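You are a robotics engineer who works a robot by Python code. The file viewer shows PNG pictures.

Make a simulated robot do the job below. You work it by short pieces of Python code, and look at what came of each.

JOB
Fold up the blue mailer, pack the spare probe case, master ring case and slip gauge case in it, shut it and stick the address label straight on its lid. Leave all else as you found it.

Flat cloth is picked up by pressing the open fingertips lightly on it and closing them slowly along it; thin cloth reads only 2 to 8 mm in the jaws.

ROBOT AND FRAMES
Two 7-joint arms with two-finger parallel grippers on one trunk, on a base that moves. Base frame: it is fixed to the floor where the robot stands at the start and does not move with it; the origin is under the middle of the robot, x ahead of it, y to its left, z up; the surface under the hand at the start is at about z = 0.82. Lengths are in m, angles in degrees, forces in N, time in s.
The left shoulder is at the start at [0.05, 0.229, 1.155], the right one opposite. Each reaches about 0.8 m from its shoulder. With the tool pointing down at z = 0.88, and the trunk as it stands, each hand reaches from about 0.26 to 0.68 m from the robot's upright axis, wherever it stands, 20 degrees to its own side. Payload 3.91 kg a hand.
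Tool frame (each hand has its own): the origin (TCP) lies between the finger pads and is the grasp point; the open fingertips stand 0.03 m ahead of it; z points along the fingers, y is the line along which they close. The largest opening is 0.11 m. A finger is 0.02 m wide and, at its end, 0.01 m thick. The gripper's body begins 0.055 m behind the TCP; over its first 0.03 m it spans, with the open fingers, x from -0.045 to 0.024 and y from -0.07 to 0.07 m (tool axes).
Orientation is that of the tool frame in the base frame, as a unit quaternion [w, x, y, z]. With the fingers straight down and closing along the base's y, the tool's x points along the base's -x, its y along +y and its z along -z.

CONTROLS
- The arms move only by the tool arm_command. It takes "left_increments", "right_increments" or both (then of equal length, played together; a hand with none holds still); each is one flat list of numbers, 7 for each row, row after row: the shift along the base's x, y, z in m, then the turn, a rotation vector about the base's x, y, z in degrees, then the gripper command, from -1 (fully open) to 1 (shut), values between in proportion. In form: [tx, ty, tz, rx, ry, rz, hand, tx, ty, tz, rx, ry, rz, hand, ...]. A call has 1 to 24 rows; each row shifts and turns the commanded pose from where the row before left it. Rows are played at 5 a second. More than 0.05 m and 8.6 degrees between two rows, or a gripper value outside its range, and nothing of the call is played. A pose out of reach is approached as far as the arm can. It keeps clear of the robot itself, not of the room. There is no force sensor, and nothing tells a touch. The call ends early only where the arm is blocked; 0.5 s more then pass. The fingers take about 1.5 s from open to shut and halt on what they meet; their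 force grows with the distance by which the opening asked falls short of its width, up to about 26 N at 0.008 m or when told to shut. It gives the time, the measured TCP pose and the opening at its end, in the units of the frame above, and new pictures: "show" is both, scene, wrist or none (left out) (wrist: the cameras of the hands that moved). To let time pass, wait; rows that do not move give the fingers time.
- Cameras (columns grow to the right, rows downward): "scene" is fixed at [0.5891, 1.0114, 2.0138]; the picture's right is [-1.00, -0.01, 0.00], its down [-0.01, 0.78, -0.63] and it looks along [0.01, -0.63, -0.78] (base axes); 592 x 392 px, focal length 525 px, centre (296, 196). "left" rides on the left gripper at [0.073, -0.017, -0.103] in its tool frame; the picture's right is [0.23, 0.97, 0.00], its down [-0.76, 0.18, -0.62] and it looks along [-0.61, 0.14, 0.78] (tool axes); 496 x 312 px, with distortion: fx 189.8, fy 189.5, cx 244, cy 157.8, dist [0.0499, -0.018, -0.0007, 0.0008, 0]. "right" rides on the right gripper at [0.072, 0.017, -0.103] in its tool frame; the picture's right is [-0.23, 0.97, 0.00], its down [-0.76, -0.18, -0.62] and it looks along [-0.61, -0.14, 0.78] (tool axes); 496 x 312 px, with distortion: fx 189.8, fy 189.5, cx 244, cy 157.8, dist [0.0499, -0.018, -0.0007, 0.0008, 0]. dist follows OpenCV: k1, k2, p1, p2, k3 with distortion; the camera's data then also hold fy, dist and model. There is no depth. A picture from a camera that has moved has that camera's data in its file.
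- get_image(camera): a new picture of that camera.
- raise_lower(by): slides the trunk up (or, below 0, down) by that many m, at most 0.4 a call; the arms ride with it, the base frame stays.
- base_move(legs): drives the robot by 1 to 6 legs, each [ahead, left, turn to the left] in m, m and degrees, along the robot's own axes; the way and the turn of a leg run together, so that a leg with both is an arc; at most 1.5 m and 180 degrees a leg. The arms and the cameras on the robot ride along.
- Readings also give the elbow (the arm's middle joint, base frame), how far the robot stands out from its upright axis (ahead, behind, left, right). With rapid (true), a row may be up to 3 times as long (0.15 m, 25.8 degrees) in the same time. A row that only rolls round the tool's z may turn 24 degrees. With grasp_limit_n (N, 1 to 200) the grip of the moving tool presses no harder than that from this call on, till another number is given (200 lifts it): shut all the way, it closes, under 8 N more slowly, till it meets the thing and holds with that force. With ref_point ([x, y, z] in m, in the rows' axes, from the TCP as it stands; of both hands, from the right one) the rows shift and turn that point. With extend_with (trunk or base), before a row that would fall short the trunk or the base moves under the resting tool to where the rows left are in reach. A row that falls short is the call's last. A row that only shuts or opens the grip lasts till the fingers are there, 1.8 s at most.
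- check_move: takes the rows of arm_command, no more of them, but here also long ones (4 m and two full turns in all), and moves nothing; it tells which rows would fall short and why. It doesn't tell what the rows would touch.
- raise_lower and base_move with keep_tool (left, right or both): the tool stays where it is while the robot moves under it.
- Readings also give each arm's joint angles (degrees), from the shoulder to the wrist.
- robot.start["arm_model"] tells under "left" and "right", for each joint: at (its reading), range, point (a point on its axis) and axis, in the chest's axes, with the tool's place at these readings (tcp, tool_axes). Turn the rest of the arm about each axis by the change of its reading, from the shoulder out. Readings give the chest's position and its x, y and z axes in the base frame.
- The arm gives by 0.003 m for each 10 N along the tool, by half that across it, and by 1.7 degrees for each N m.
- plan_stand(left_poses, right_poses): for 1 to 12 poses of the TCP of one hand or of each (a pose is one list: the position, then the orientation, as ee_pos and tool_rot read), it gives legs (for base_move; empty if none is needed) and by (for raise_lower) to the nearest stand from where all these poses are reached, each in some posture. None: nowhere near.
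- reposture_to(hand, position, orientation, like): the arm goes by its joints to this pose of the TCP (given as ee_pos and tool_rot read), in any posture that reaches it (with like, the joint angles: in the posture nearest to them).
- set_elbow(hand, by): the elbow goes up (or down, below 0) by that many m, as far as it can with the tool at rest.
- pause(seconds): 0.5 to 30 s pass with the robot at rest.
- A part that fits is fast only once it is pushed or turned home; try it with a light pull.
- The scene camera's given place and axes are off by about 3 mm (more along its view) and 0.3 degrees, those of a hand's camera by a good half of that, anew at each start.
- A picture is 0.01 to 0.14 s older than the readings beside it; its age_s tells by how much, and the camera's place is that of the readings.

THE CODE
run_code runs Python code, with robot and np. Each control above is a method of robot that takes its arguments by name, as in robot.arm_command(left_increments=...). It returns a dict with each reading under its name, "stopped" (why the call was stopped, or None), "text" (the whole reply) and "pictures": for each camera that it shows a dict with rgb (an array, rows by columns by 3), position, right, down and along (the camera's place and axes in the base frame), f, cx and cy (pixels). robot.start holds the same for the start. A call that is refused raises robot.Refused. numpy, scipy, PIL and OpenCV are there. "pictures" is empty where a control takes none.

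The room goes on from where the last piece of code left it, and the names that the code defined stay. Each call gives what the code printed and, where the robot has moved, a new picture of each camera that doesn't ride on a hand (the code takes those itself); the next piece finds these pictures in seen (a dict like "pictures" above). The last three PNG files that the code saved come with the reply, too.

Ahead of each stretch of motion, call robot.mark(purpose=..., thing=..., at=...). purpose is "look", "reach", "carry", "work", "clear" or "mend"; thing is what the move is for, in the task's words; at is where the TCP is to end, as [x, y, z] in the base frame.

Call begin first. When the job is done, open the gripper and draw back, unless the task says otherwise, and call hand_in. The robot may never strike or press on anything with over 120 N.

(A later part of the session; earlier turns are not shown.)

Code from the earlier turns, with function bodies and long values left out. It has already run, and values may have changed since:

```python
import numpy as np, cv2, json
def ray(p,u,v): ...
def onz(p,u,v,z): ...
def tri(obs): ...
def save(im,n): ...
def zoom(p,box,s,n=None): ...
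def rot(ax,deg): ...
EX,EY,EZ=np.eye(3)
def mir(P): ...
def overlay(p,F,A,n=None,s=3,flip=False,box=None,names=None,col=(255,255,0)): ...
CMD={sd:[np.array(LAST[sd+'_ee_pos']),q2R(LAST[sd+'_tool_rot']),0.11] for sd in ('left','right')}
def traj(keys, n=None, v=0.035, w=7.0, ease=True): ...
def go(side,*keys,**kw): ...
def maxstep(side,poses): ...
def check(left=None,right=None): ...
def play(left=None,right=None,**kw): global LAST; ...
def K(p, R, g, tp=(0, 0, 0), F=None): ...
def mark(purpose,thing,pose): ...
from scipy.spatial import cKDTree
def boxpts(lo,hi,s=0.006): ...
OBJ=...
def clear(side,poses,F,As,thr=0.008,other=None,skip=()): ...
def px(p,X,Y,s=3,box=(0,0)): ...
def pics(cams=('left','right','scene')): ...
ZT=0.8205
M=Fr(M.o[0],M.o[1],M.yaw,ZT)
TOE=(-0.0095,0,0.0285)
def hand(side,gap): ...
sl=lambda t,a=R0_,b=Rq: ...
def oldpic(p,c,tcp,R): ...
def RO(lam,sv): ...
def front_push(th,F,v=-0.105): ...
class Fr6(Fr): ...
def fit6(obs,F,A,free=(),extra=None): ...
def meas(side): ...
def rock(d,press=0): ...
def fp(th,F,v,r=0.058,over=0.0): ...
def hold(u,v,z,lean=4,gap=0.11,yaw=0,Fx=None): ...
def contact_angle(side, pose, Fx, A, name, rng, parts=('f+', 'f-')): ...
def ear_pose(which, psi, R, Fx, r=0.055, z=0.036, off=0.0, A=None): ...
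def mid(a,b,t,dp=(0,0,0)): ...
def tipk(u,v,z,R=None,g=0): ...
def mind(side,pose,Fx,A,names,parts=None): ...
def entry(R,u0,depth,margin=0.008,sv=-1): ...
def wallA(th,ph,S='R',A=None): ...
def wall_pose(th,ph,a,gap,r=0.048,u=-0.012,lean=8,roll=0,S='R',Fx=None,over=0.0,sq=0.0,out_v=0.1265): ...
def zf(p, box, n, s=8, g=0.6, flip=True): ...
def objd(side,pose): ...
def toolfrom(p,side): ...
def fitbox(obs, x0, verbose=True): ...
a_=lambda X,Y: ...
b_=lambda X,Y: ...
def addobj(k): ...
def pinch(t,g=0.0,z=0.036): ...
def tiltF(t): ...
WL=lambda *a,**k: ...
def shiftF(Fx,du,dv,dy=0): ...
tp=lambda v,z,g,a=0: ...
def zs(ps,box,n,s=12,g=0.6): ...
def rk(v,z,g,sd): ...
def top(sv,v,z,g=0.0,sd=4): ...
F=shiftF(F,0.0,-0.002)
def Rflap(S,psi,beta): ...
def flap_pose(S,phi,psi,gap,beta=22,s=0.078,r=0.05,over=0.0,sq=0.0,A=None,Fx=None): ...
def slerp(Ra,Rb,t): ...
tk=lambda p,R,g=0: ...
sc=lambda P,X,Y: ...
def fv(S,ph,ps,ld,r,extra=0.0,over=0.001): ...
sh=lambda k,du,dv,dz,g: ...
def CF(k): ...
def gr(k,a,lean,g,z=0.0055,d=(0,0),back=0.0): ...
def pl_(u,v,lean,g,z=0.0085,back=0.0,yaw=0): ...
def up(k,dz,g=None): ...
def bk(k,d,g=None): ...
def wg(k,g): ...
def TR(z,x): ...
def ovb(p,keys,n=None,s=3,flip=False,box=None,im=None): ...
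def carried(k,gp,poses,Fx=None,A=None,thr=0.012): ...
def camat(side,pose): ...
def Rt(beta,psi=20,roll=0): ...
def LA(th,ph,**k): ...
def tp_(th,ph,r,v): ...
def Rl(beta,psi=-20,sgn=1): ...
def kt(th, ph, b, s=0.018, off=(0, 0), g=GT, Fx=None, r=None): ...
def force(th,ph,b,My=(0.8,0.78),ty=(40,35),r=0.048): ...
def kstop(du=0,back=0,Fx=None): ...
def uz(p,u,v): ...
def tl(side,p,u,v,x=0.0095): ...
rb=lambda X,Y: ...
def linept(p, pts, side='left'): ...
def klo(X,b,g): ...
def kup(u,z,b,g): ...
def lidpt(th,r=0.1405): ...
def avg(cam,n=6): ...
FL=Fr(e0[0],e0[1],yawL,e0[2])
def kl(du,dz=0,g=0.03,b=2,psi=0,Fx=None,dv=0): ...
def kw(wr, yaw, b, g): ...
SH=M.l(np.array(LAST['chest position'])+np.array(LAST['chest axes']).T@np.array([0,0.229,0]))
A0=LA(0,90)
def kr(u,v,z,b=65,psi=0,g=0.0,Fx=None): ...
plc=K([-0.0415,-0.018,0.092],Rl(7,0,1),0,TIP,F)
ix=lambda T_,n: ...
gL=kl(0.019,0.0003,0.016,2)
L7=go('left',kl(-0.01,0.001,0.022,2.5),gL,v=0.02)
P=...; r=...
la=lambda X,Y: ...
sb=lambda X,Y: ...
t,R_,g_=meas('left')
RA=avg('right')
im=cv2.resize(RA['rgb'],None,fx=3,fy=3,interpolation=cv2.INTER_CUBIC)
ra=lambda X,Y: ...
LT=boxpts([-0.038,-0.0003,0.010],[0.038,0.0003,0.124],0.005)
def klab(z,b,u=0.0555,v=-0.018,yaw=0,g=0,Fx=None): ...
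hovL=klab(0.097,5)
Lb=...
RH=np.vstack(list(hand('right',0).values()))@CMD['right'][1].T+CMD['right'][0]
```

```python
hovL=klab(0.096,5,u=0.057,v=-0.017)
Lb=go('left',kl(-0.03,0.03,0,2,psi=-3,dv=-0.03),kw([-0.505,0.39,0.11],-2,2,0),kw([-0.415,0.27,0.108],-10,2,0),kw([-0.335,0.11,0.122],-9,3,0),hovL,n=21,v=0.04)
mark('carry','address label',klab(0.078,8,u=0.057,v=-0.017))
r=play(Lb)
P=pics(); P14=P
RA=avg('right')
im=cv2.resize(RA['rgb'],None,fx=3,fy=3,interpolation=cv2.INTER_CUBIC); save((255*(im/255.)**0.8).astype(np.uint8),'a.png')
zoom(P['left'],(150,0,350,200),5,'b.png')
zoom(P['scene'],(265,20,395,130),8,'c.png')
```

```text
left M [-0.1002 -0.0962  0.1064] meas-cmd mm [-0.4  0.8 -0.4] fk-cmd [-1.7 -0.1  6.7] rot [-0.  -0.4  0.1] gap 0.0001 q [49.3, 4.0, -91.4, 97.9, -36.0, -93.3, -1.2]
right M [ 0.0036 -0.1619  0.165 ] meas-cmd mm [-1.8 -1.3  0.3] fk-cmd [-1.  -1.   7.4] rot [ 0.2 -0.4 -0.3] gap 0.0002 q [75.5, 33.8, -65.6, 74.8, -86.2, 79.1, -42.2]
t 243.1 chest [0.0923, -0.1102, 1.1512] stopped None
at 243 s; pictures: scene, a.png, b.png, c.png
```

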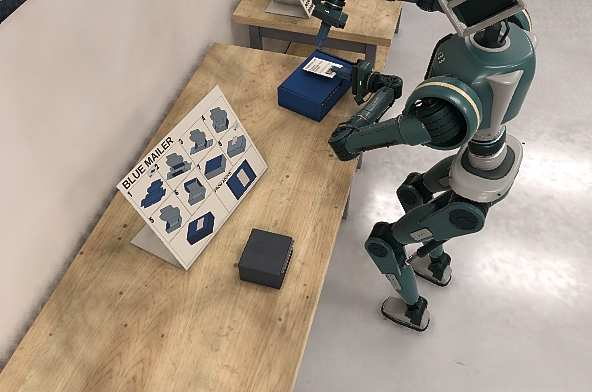

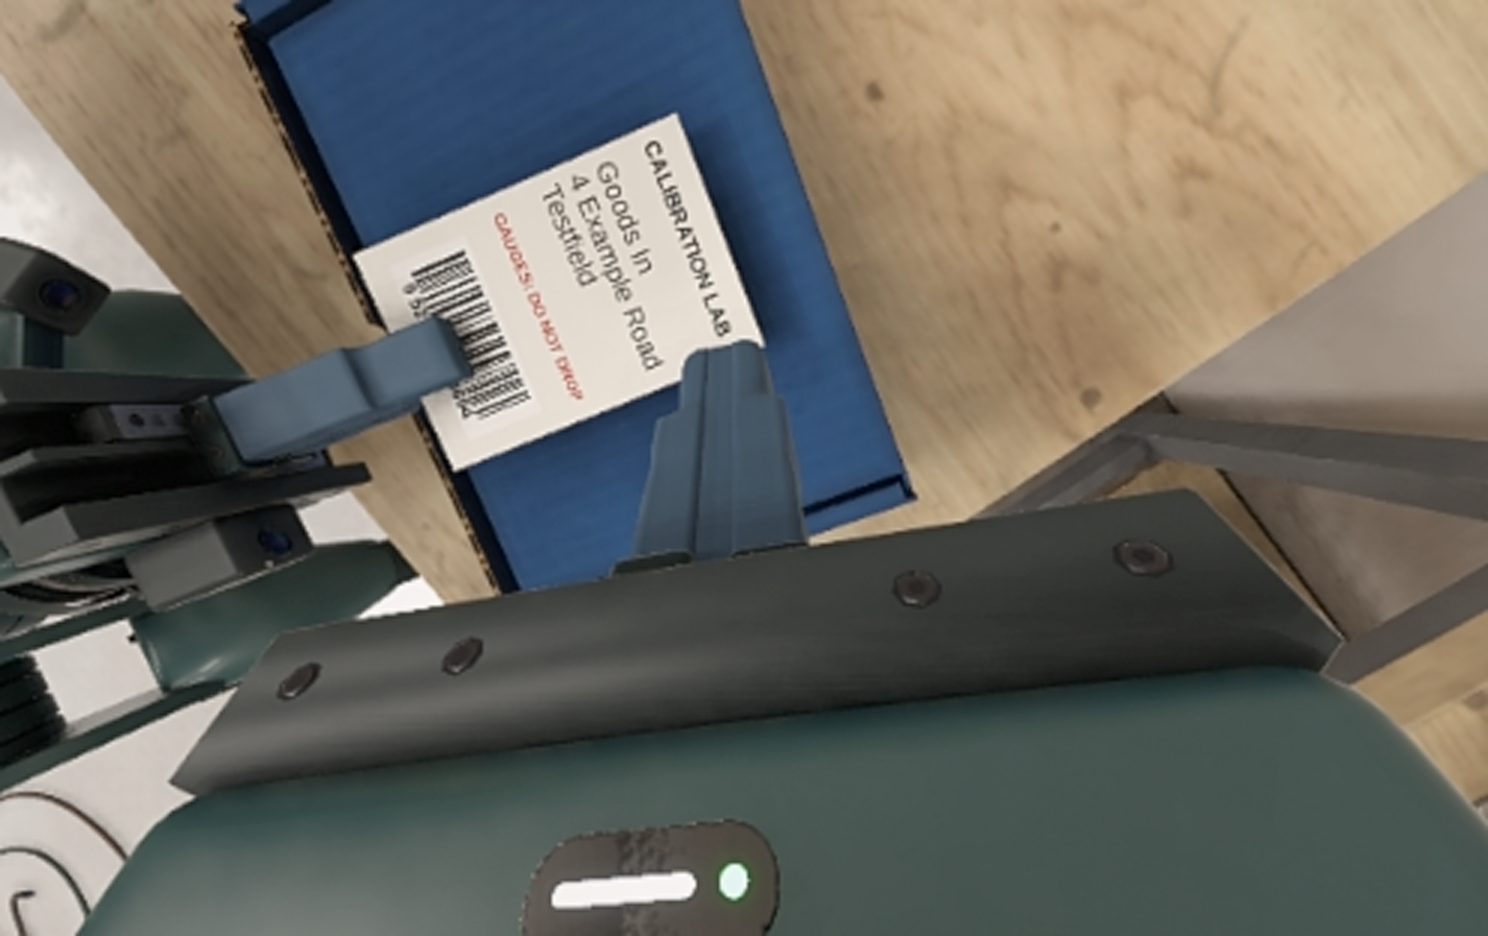

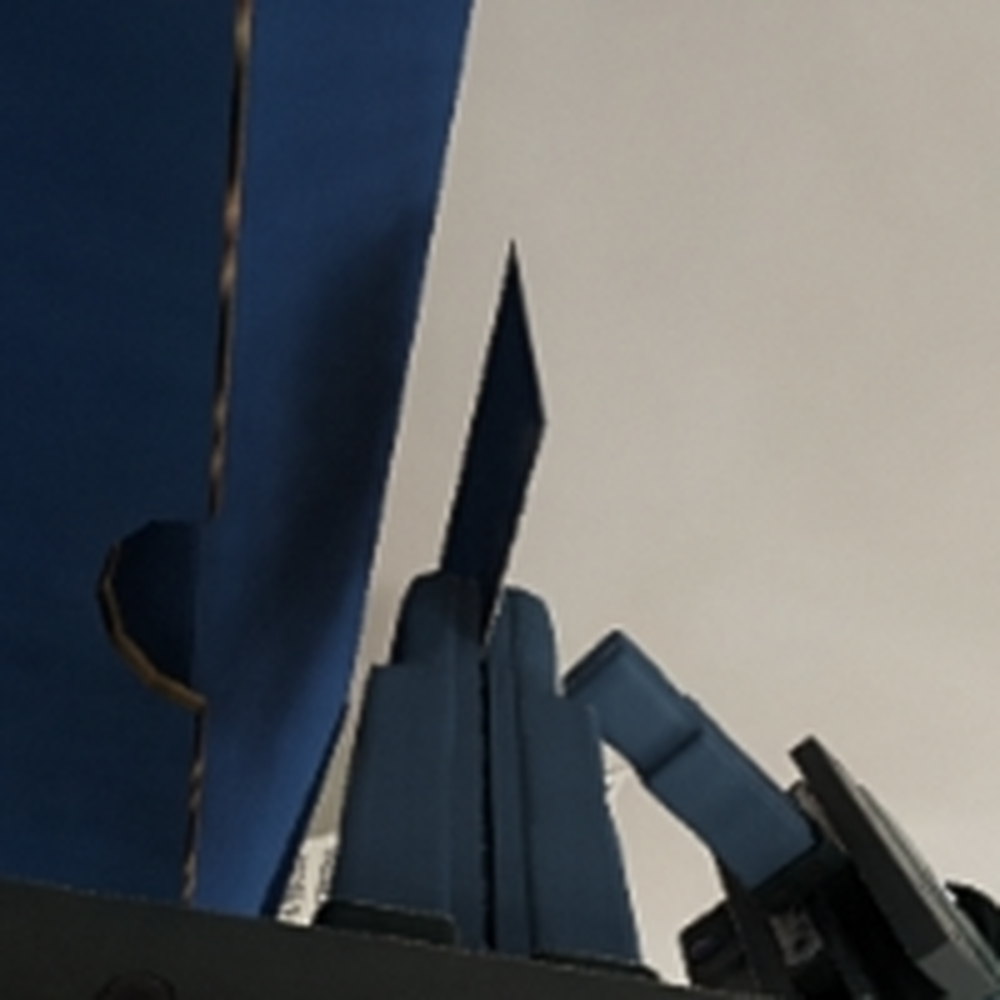

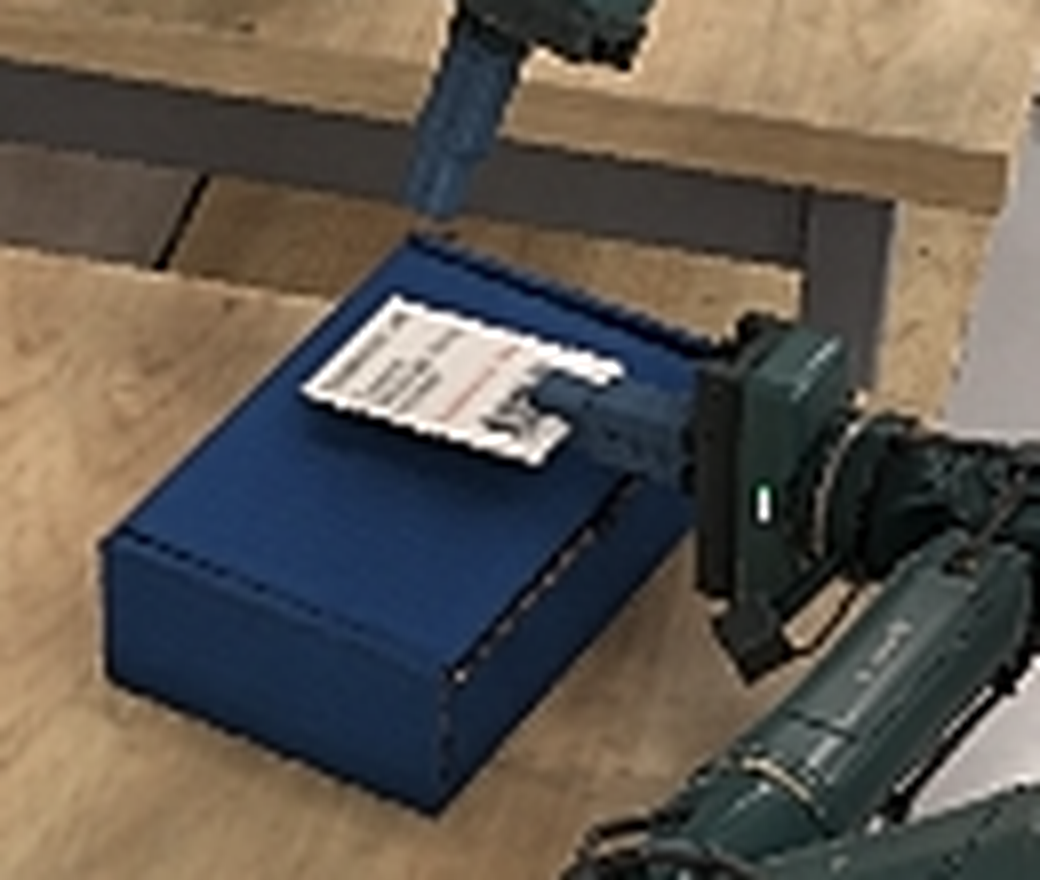

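```python
ra=lambda X,Y:px(RA,X,Y); la=lambda X,Y:px(P['left'],X,Y,5,(150,0)); sb=lambda X,Y:px(P['scene'],X,Y,8,(265,20))
t,R_,g_=meas('left')
def onlab(o):
    o_,d_=ray(*o); n=R_[:,1]; return F.l(o_+d_*((t-o_)@n)/(d_@n))
C_={k:onlab(ra(*v)) for k,v in dict(farL=(676,113),farR=(765,345),nearL=(354,256),nearR=(455,471)).items()}
for k,v in C_.items(): print(k,v.round(4))
an=lambda a,b:round(np.degrees(np.arctan2(*(a-b)[1::-1])),2)
print('long',an(C_['farL'],C_['nearL']),'short',an(C_['farL'],C_['farR'])-90,an(C_['nearL'],C_['nearR'])-90)
B_=[F.l(onz(*ra(*v),ZT+0.078)) for v in ((740,0),(822,237),(902,468))]; print('back edge',an(B_[0],B_[2])-90,np.round(B_,4))
for nm,o in dict(farL=[ra(676,113),la(513,240),sb(303,390)],nearL=[ra(354,256),la(545,423),sb(541,464)],notchR=[ra(400,377),la(208,702)]).items():
    X,e=tri(o); print(nm,F.l(X).round(4),np.round(e,4))
for nm,o in dict(back=la(474,0),back2=la(385,500),front=la(200,560),front2=la(195,680),wall=la(243,0)).items():
    n,c_,o_,d_=uz(*o); u_=0.084 if 'back' in nm else (-0.0775 if 'front' in nm else -0.085); print(nm,round((c_-n[0]*u_)/n[1],4))
```

```text
farL [0.0524 0.0235 0.0967]
farR [ 0.0532 -0.0527  0.0966]
nearL [-0.0615  0.0225  0.106 ]
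nearR [-0.0609 -0.0536  0.1059]
long 0.47 short 0.6099999999999994 0.519999999999996
back edge -0.269999999999996 [[ 0.084   0.0545  0.078 ]
 [ 0.0839 -0.0245  0.078 ]
 [ 0.0832 -0.1106  0.078 ]]
farL [0.0525 0.0218 0.0981] [0.0009 0.0033 0.0035]
nearL [-0.0615  0.0218  0.1067] [0.0006 0.0032 0.0036]
notchR [-0.0841 -0.0083  0.0759] [0.0014 0.0014]
back 0.0765
back2 0.0763
front 0.0724
front2 0.0725
wall 0.0755
at 243 s; pictures: none, as the robot has not moved
```

```python
plc=klab(0.0762,6.8,u=0.0612,v=-0.0205,yaw=-0.7)
L8=go('left',klab(0.084,6.3,u=0.0612,v=-0.0205,yaw=-0.7),plc,n=5)
def kp(u,z,v=-0.018,b=68,g=0.0): return K([u,v,z],Rflap('R',0,b),g,TOE,F)
R8=go('right',kp(0.048,0.115,-0.035,65),kp(0.048,0.09),kp(0.048,0.0755),n=8)
A0=LA(-1.2,90)
clear('left',L8,F,A0,thr=0.006); clear('right',R8,F,A0,thr=0.004,other=L8)
print(maxstep('right',R8))
mark('carry','address label',plc)
r=play(L8,R8)
P=pics(); P15=P
im=cv2.resize(P['right']['rgb'],None,fx=3,fy=3,interpolation=cv2.INTER_CUBIC); save((255*(im/255.)**0.8).astype(np.uint8),'a.png')
zoom(P['left'],(150,0,350,200),5,'b.png')
zoom(P['scene'],(265,20,395,130),8,'c.png')
```

```text
left ('f-', 'front') rows 3 - 4 min (4, 2)
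   left ('f-', 'lid') rows 3 - 4 min (4, 2)
   left ('f-', 'tuck') rows 3 - 4 min (4, 4)
   right ('f+', 'lid') rows 6 - 7 min (7, -1)
   right ('f-', 'lid') rows 6 - 7 min (7, -1)
(np.float64(0.0166), np.float64(3.25))
left M [-0.0974 -0.0989  0.0908] meas-cmd mm [-2.   0.4 -0.1] fk-cmd [-1.9  0.2  7. ] rot [-0.1 -0.3  0.3] gap 0.0001 q [48.4, 4.1, -91.3, 96.0, -35.1, -90.9, -0.1]
right M [ 0.0152 -0.1073  0.1107] meas-cmd mm [ 1.  -0.4  5.2] fk-cmd [-0.2 -0.7 11.8] rot [ 0.2 -0.7  0.1] gap 0.0002 q [75.9, 21.2, -72.0, 63.3, -90.9, 80.5, -50.8]
t 244.9 chest [0.0915, -0.1097, 1.1514] stopped None
at 245 s; pictures: scene, a.png, b.png, c.png
```

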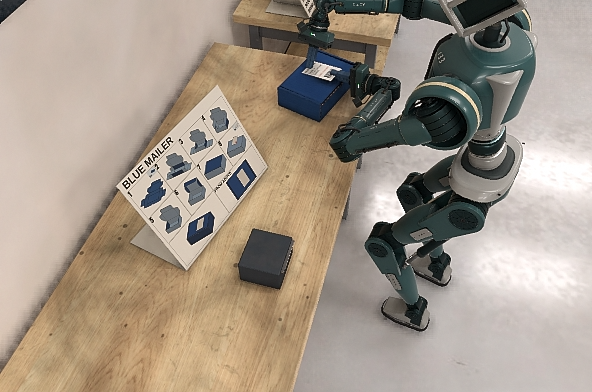

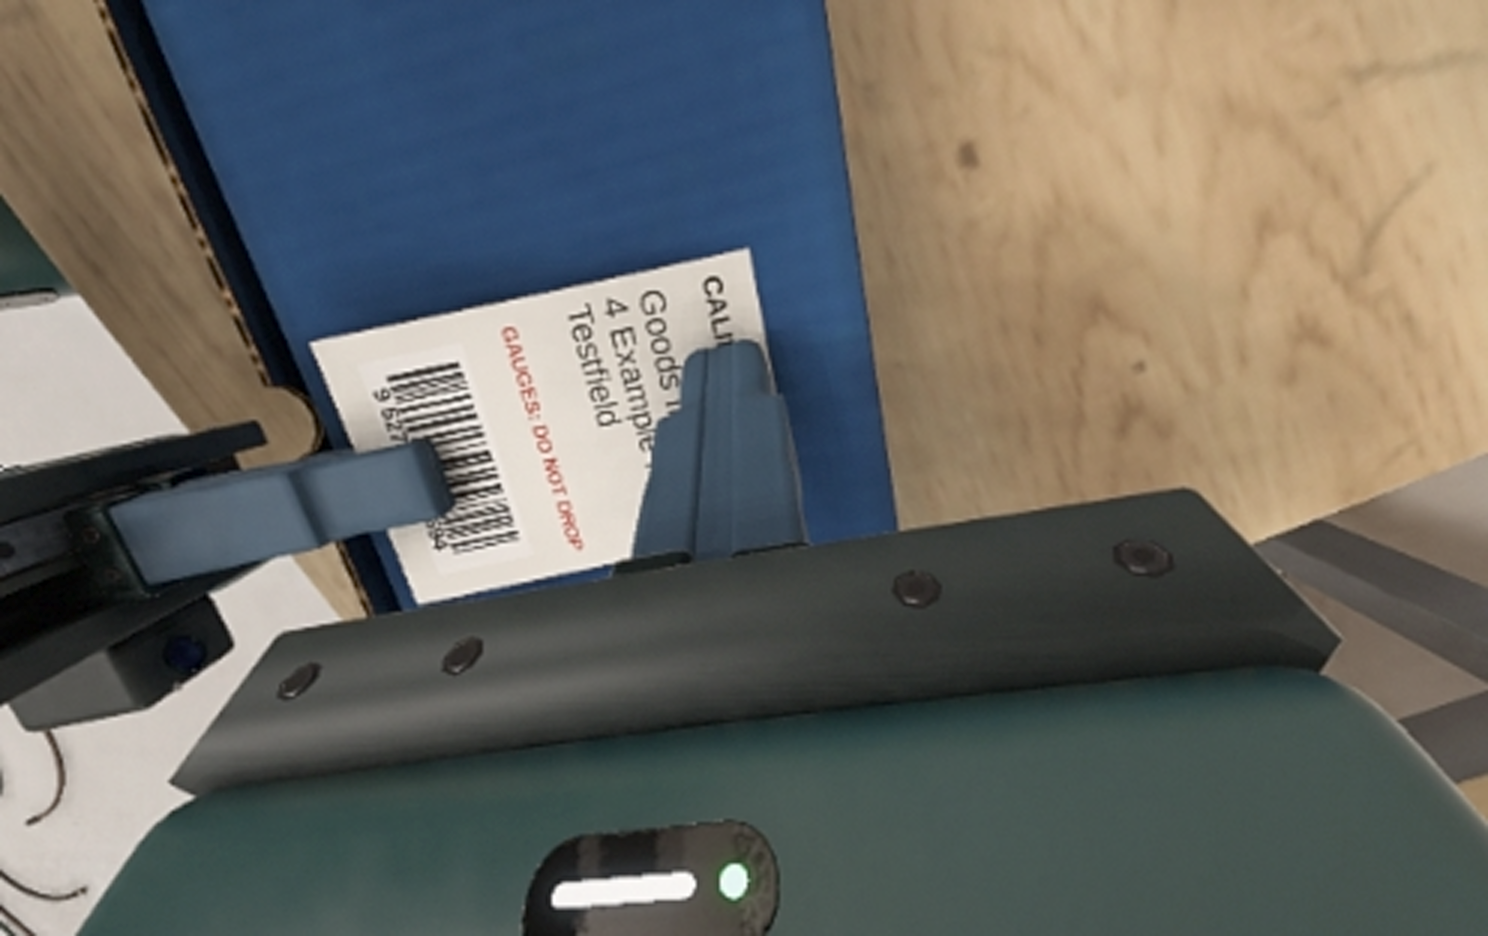

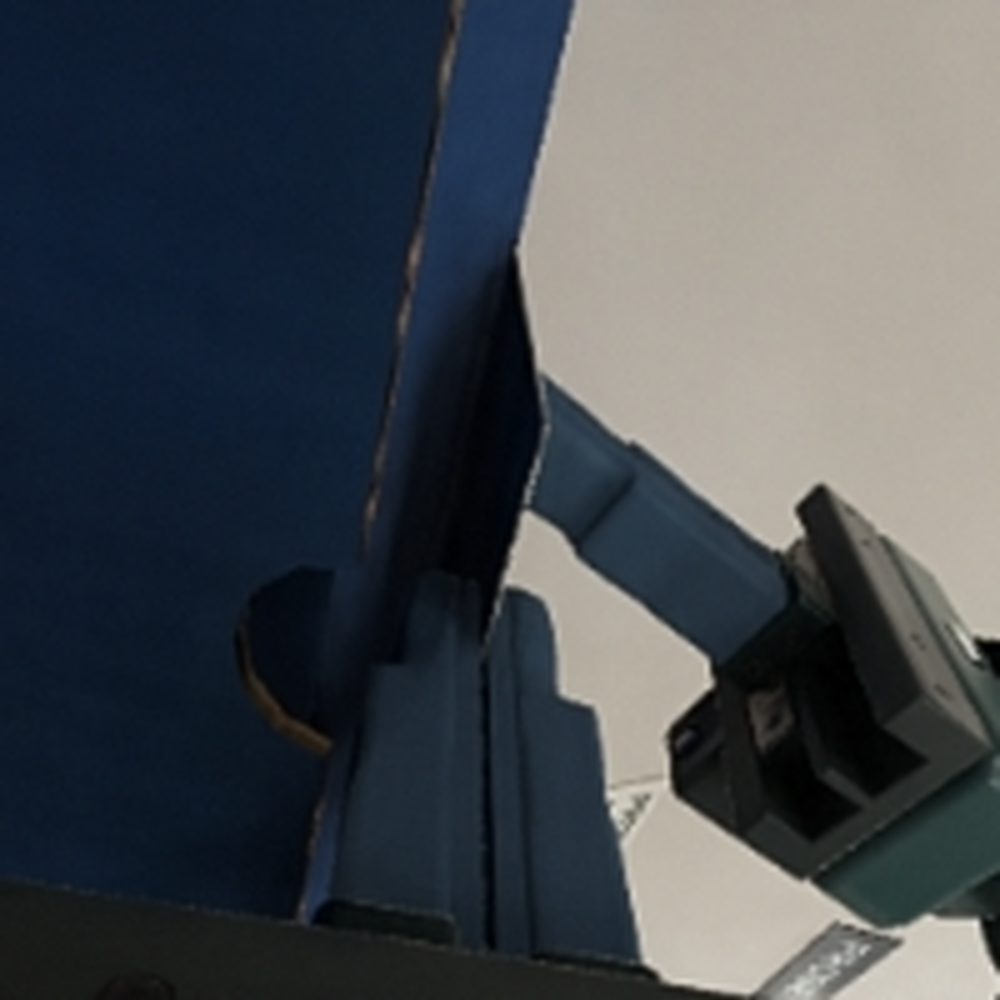

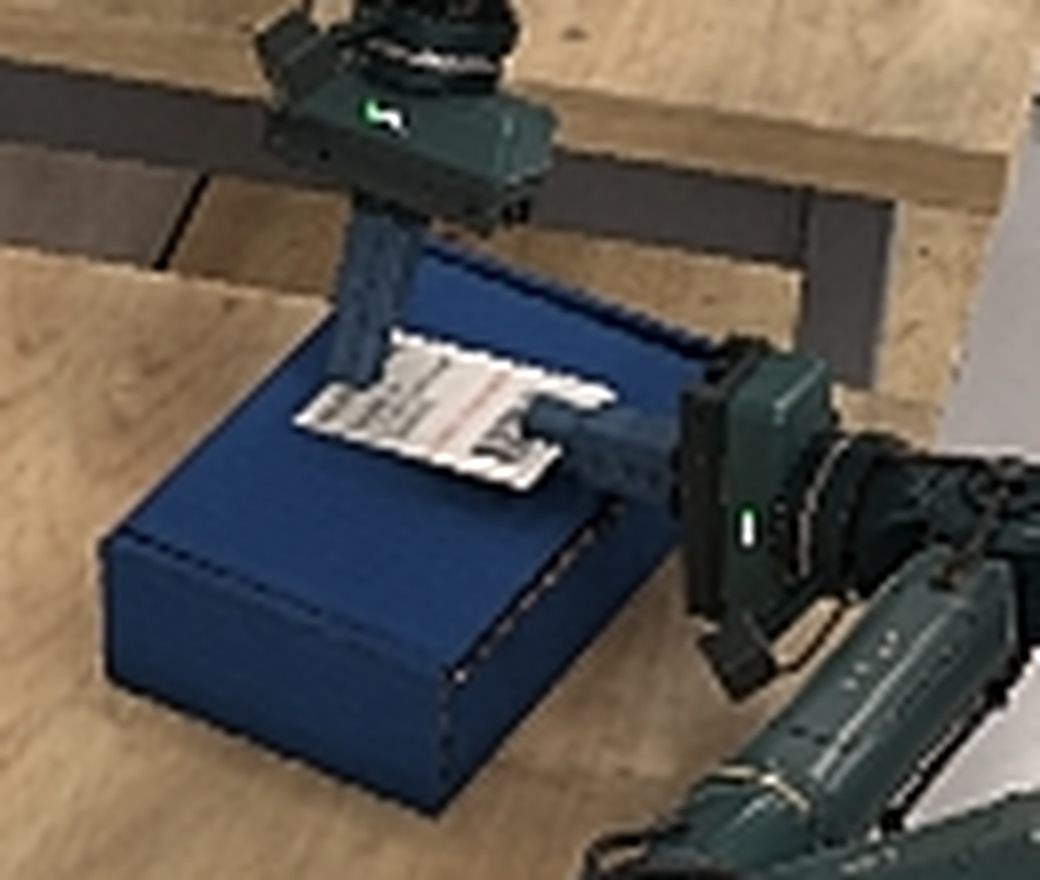

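```python
c=CMD['left']
o1=up(wg(c,0.008),0.002)
L9=[o1,o1]+traj([o1,bk(o1,0.028),(F.w([-0.125,0.015,0.105]),slerp(c[1],kw([-0.36,0.14,0.14],-8,8,0)[1],0.3),0.025),kw([-0.36,0.14,0.14],-8,8,0.07)],n=12,v=0.02)
L9=L9[:2]+[wg(k,0.008 if i<3 else k[2]) for i,k in enumerate(L9[2:])]
print([F.l(k[0]+0.0285*k[1][:,2]).round(3).tolist()+[round(k[2],3)] for k in L9])
print([mind('left',k,F,A0,['front','lid','sL']).round(4).tolist() for k in L9])
rr=check(L9)
```

```text
[[-0.034, -0.019, 0.09, 0.008], [-0.034, -0.019, 0.09, 0.008], [-0.046, -0.021, 0.091, 0.008], [-0.064, -0.017, 0.093, 0.008], [-0.083, -0.002, 0.098, 0.008], [-0.099, 0.017, 0.102, np.float64(0.026)], [-0.11, 0.038, 0.104, np.float64(0.032)], [-0.119, 0.059, 0.105, np.float64(0.039)], [-0.126, 0.082, 0.107, np.float64(0.045)], [-0.13, 0.106, 0.108, np.float64(0.051)], [-0.131, 0.131, 0.109, np.float64(0.058)], [-0.13, 0.159, 0.109, np.float64(0.064)], [-0.127, 0.178, 0.11, np.float64(0.068)], [-0.125, 0.187, 0.11, np.float64(0.07)]]
[[0.0008, 0.0002, 0.0889], [0.0008, 0.0002, 0.0889], [-0.0006, 0.0016, 0.1005], [0.0046, 0.0052, 0.1153], [0.007, 0.0131, 0.1164], [0.0142, 0.0242, 0.0984], [0.0254, 0.0353, 0.0821], [0.0346, 0.0445, 0.0675], [0.0415, 0.0515, 0.0562], [0.0459, 0.0558, 0.0506], [0.0485, 0.0591, 0.0523], [0.0542, 0.0669, 0.0568], [0.0635, 0.0763, 0.065], [0.069, 0.0817, 0.0701]]
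14 rows {'left': (np.float64(0.0276), np.float64(0.6))}
every row is in reach
at 245 s; pictures: scene
```

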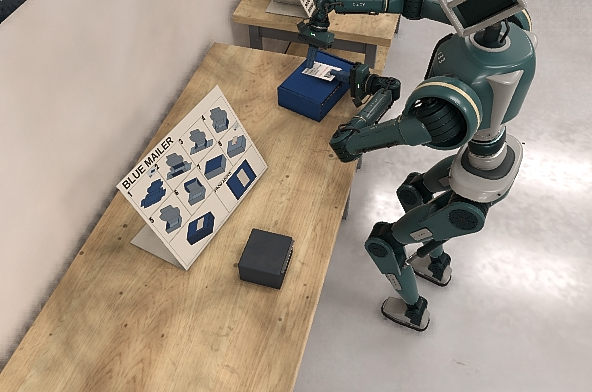

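```python
o1=up(wg(c,0.007),0.0038)
pk=kw([-0.365,0.14,0.145],-8,8,0.07)
T_=traj([o1,up(bk(o1,0.026),0.002),(F.w([-0.125,0.01,0.115]),slerp(c[1],pk[1],0.3),0.025),pk],n=12,v=0.02)
L9=[up(wg(c,0.007),0.0015),o1]+[wg(k,0.007 if i<3 else float(k[2])) for i,k in enumerate(T_)]
print([mind('left',k,F,A0,['front','lid']).round(4).tolist() for k in L9[:7]],[F.l(k[0]+0.0285*k[1][:,2]).round(3).tolist() for k in L9[:6]])
mark('clear','address label',pk)
r=play(L9)
P=pics(); P16=P
im=cv2.resize(P['right']['rgb'],None,fx=3,fy=3,interpolation=cv2.INTER_CUBIC); save((255*(im/255.)**0.8).astype(np.uint8),'a.png')
overlay(P['left'],F,A0,'b.png',names=[])
zoom(P['scene'],(265,20,395,130),8,'c.png')
```

```text
[[0.0007, 0.0002], [0.0026, 0.0025], [0.0025, 0.0046], [0.0097, 0.0104], [0.0168, 0.0224], [0.0195, 0.0293], [0.0286, 0.0387]] [[-0.034, -0.019, 0.089], [-0.034, -0.019, 0.091], [-0.046, -0.021, 0.093], [-0.064, -0.017, 0.098], [-0.085, -0.004, 0.108], [-0.1, 0.015, 0.112]]
left M [-0.1806  0.1142  0.118 ] meas-cmd mm [-1.9  0.4 -0.6] fk-cmd [-1.9  0.3  6. ] rot [ 0.  -0.3 -0.1] gap 0.0701 q [46.2, 49.4, -99.1, 139.7, -43.1, -88.6, 3.7]
right M [ 0.0139 -0.1081  0.1083] meas-cmd mm [-0.4 -1.3  2.8] fk-cmd [-0.4 -1.4  9.2] rot [ 0.1 -0.6  0.1] gap 0.0002 q [75.7, 21.2, -72.1, 63.2, -91.0, 80.4, -50.8]
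t 248.8 chest [0.0914, -0.1096, 1.1519] stopped None
at 249 s; pictures: scene, a.png, b.png, c.png
```

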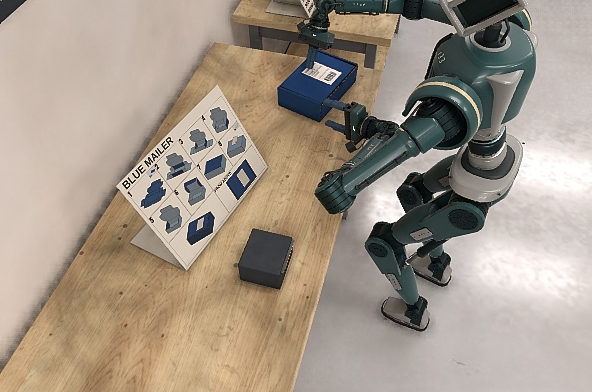

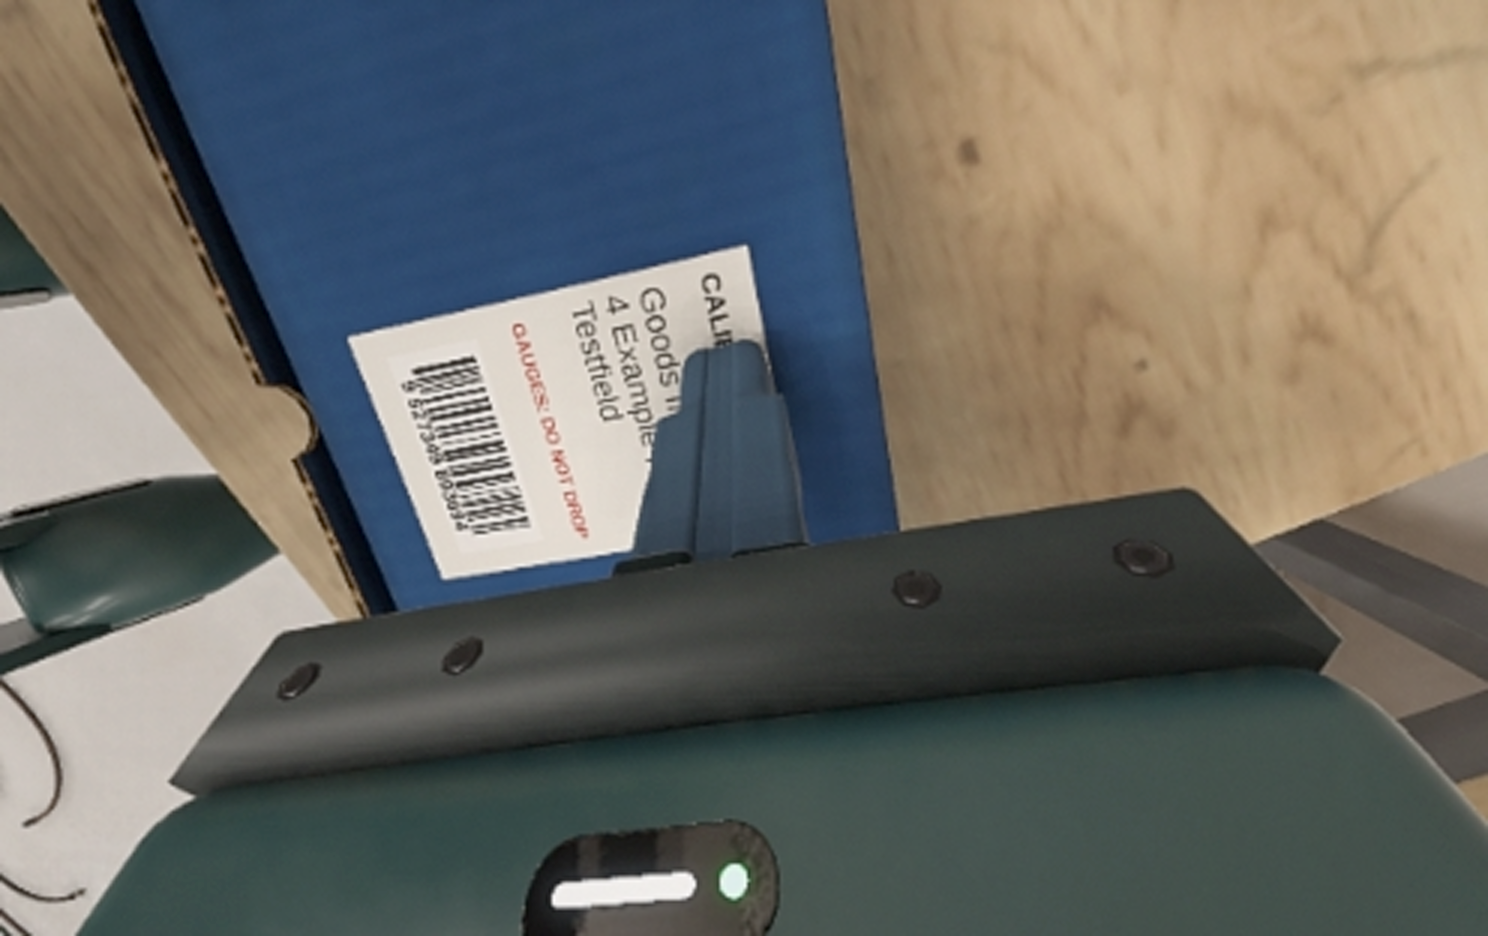

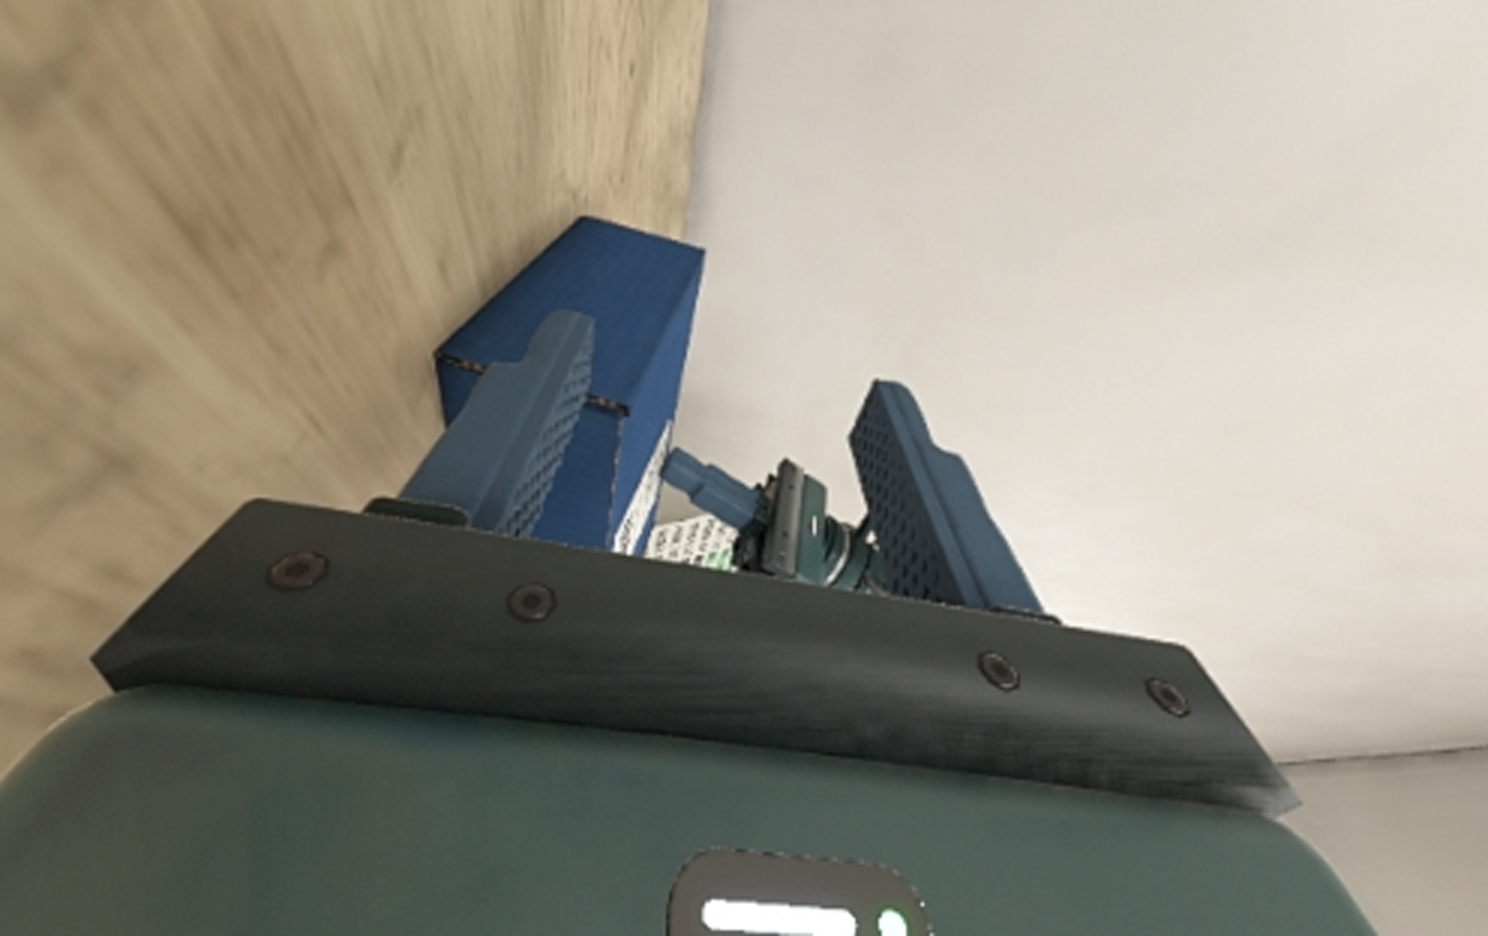

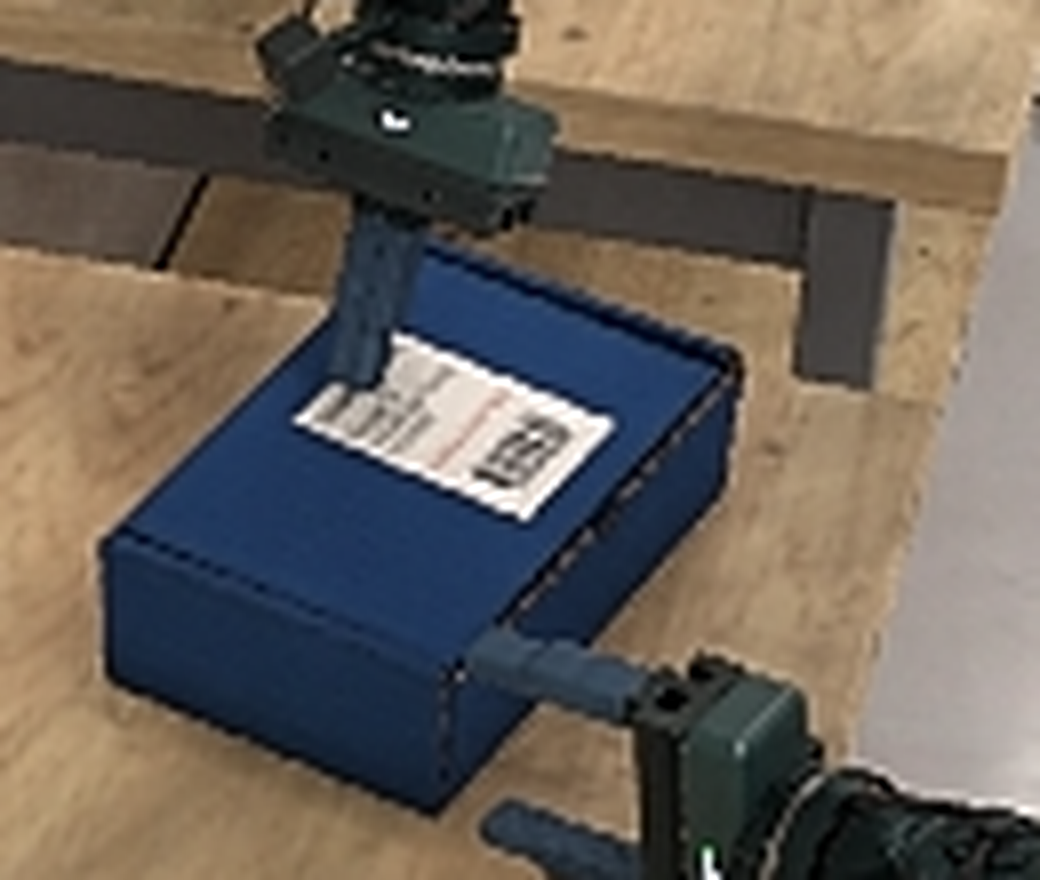

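```python
ra=lambda X,Y:px(P['right'],X,Y)
C_={k:F.l(onz(*ra(*v[:2]),ZT+v[2])) for k,v in dict(farL=(748,245,0.0775),nearL=(347,337,0.075),nearR=(444,579,0.075)).items()}
print({k:v.round(4) for k,v in C_.items()},an(C_['farL'],C_['nearL']),an(C_['nearL'],C_['nearR'])-90)
uc=(C_['farL'][0]+C_['nearL'][0])/2; vc=(C_['nearL'][1]+C_['nearR'][1])/2; print(uc,vc)
def kq(u,v,z,g=0.0,tilt=-1.5): return K([u,v,z],rot(EY,tilt)@Rflap('R',0,68),g,TOE,F)
print([F.l(kq(0,vc,0.075,0.078)[0]+kq(0,vc,0.075,0.078)[1]@np.array([-0.0095,s_*0.044,0.0285])).round(4) for s_ in (1,-1)])
D1=[kq(0.046,vc,0.083,0,-0.5),kq(0.028,vc,0.088,0,-1),kq(uc+0.004,vc,0.085),kq(uc,vc,0.078),kq(uc,vc,0.0725),kq(uc,vc,0.0725),kq(uc,vc,0.0725)]
mark('work','address label',D1[-1])
r=play(None,D1)
P=pics(); P17=P
im=cv2.resize(P['right']['rgb'],None,fx=3,fy=3,interpolation=cv2.INTER_CUBIC); save((255*(im/255.)**0.8).astype(np.uint8),'a.png')
```

```text
{'farL': array([0.0583, 0.0207, 0.0775]), 'nearL': array([-0.0549,  0.0209,  0.075 ]), 'nearR': array([-0.0541, -0.0542,  0.075 ])} -0.09 0.5499999999999972
0.001722513729375593 -0.016678946986686084
[array([ 0.044 , -0.0167,  0.0762]), array([-0.044 , -0.0167,  0.0738])]
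left M [-0.1806  0.1143  0.1181] meas-cmd mm [-1.9  0.4 -0.5] fk-cmd [-1.9  0.3  6.1] rot [-0.  -0.3 -0. ] gap 0.0701 q [46.2, 49.4, -99.1, 139.7, -43.1, -88.6, 3.7]
right M [-0.0346 -0.1023  0.1063] meas-cmd mm [-2.   0.4  3.8] fk-cmd [-1.2 -0.7 10.5] rot [ 0.2 -0.3  0. ] gap 0.0002 q [73.0, 28.6, -72.7, 81.0, -93.3, 78.1, -40.9]
t 250.3 chest [0.0917, -0.1102, 1.1526] stopped None
at 250 s; pictures: scene, a.png
```

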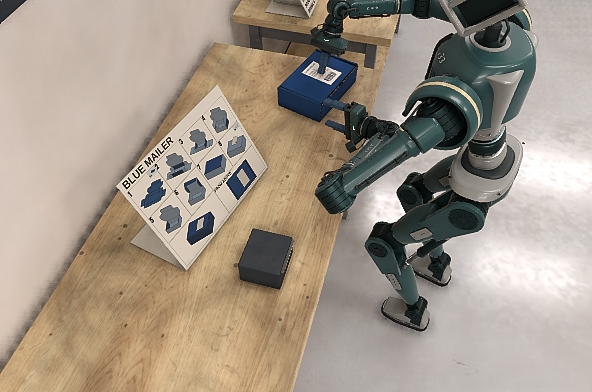

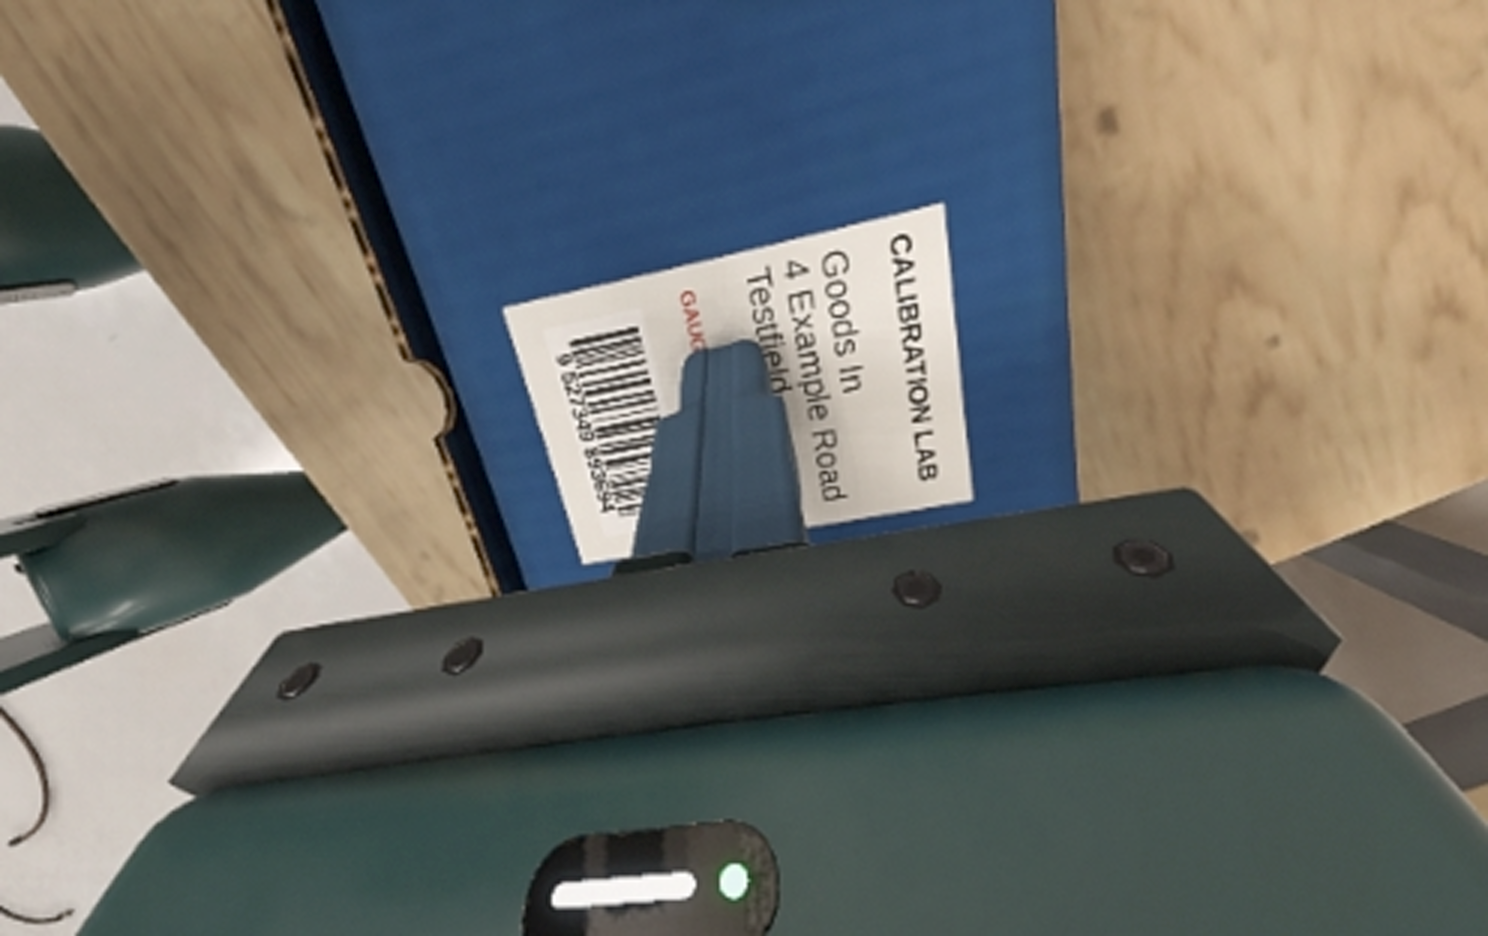

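```python
va,vb=vc+0.027,vc-0.026; G_=0.08
D2=[kq(uc,vc,0.083,0),kq(uc,vc+0.004,0.09,0.04),kq(uc,vc+0.013,0.093,G_),kq(uc,vc+0.022,0.092,G_),kq(uc,va,0.089,G_),kq(uc,va,0.085,G_),kq(uc,va,0.081,G_),kq(uc,va,0.076,G_),kq(uc,va,0.071,G_),kq(uc,va,0.071,G_),kq(uc,va,0.071,G_),
    kq(uc,va,0.082,G_),kq(uc,va-0.018,0.089,G_),kq(uc,vb+0.008,0.088,G_),kq(uc,vb,0.08,G_),kq(uc,vb,0.071,G_),kq(uc,vb,0.071,G_),kq(uc,vb,0.071,G_)]
mark('work','address label',D2[-1])
r=play(None,D2)
if not r['stopped']:
    RPk=kr(-0.02,-0.12,0.225,58,5,0.11)
    D3=go('right',kq(uc,vb-0.002,0.10,G_),RPk,n=8)
    D3=[wg(k,G_ if i<1 else 0.11) for i,k in enumerate(D3)]
    mark('clear','blue mailer',RPk)
    r=play([wg(CMD['left'],0.11)],D3)
    P=pics(); P18=P
    RA=avg('right'); SA=avg('scene')
    im=cv2.resize(RA['rgb'],None,fx=3,fy=3,interpolation=cv2.INTER_CUBIC); save((255*(im/255.)**0.7).astype(np.uint8),'a.png')
    zoom(P['left'],(130,50,290,200),7,'b.png')
    zoom(SA,(265,20,395,140),8,'c.png')
```

```text
left M [-0.1807  0.1144  0.1181] meas-cmd mm [-2.   0.6 -0.5] fk-cmd [-1.8  0.3  6.1] rot [-0.2 -0.2 -0. ] gap 0.0701 q [46.2, 49.4, -99.1, 139.7, -43.1, -88.6, 3.7]
right M [-0.0343 -0.129   0.1071] meas-cmd mm [-0.1 -0.4  6.1] fk-cmd [ 0.  -0.5 12. ] rot [ 0.3 -0.4  0. ] gap 0.0798 q [72.4, 32.0, -71.8, 81.8, -92.0, 78.5, -43.6]
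t 254.0 chest [0.0917, -0.11, 1.1527] stopped None
left M [-0.1804  0.1143  0.1176] meas-cmd mm [-1.7  0.5 -1. ] fk-cmd [-2.3  0.6  5.8] rot [-0.  -0.3 -0. ] gap 0.11 q [46.1, 49.4, -99.1, 139.7, -43.3, -88.7, 3.7]
right M [-0.0623 -0.2179  0.2507] meas-cmd mm [-0.3 -0.3  1.5] fk-cmd [-0.7 -0.4  8.1] rot [-0.  -0.3  0. ] gap 0.1098 q [79.3, 47.5, -59.3, 88.8, -75.9, 88.9, -42.4]
t 256.1 chest [0.092, -0.1112, 1.1516] stopped None
at 256 s; pictures: scene, a.png, b.png, c.png
```

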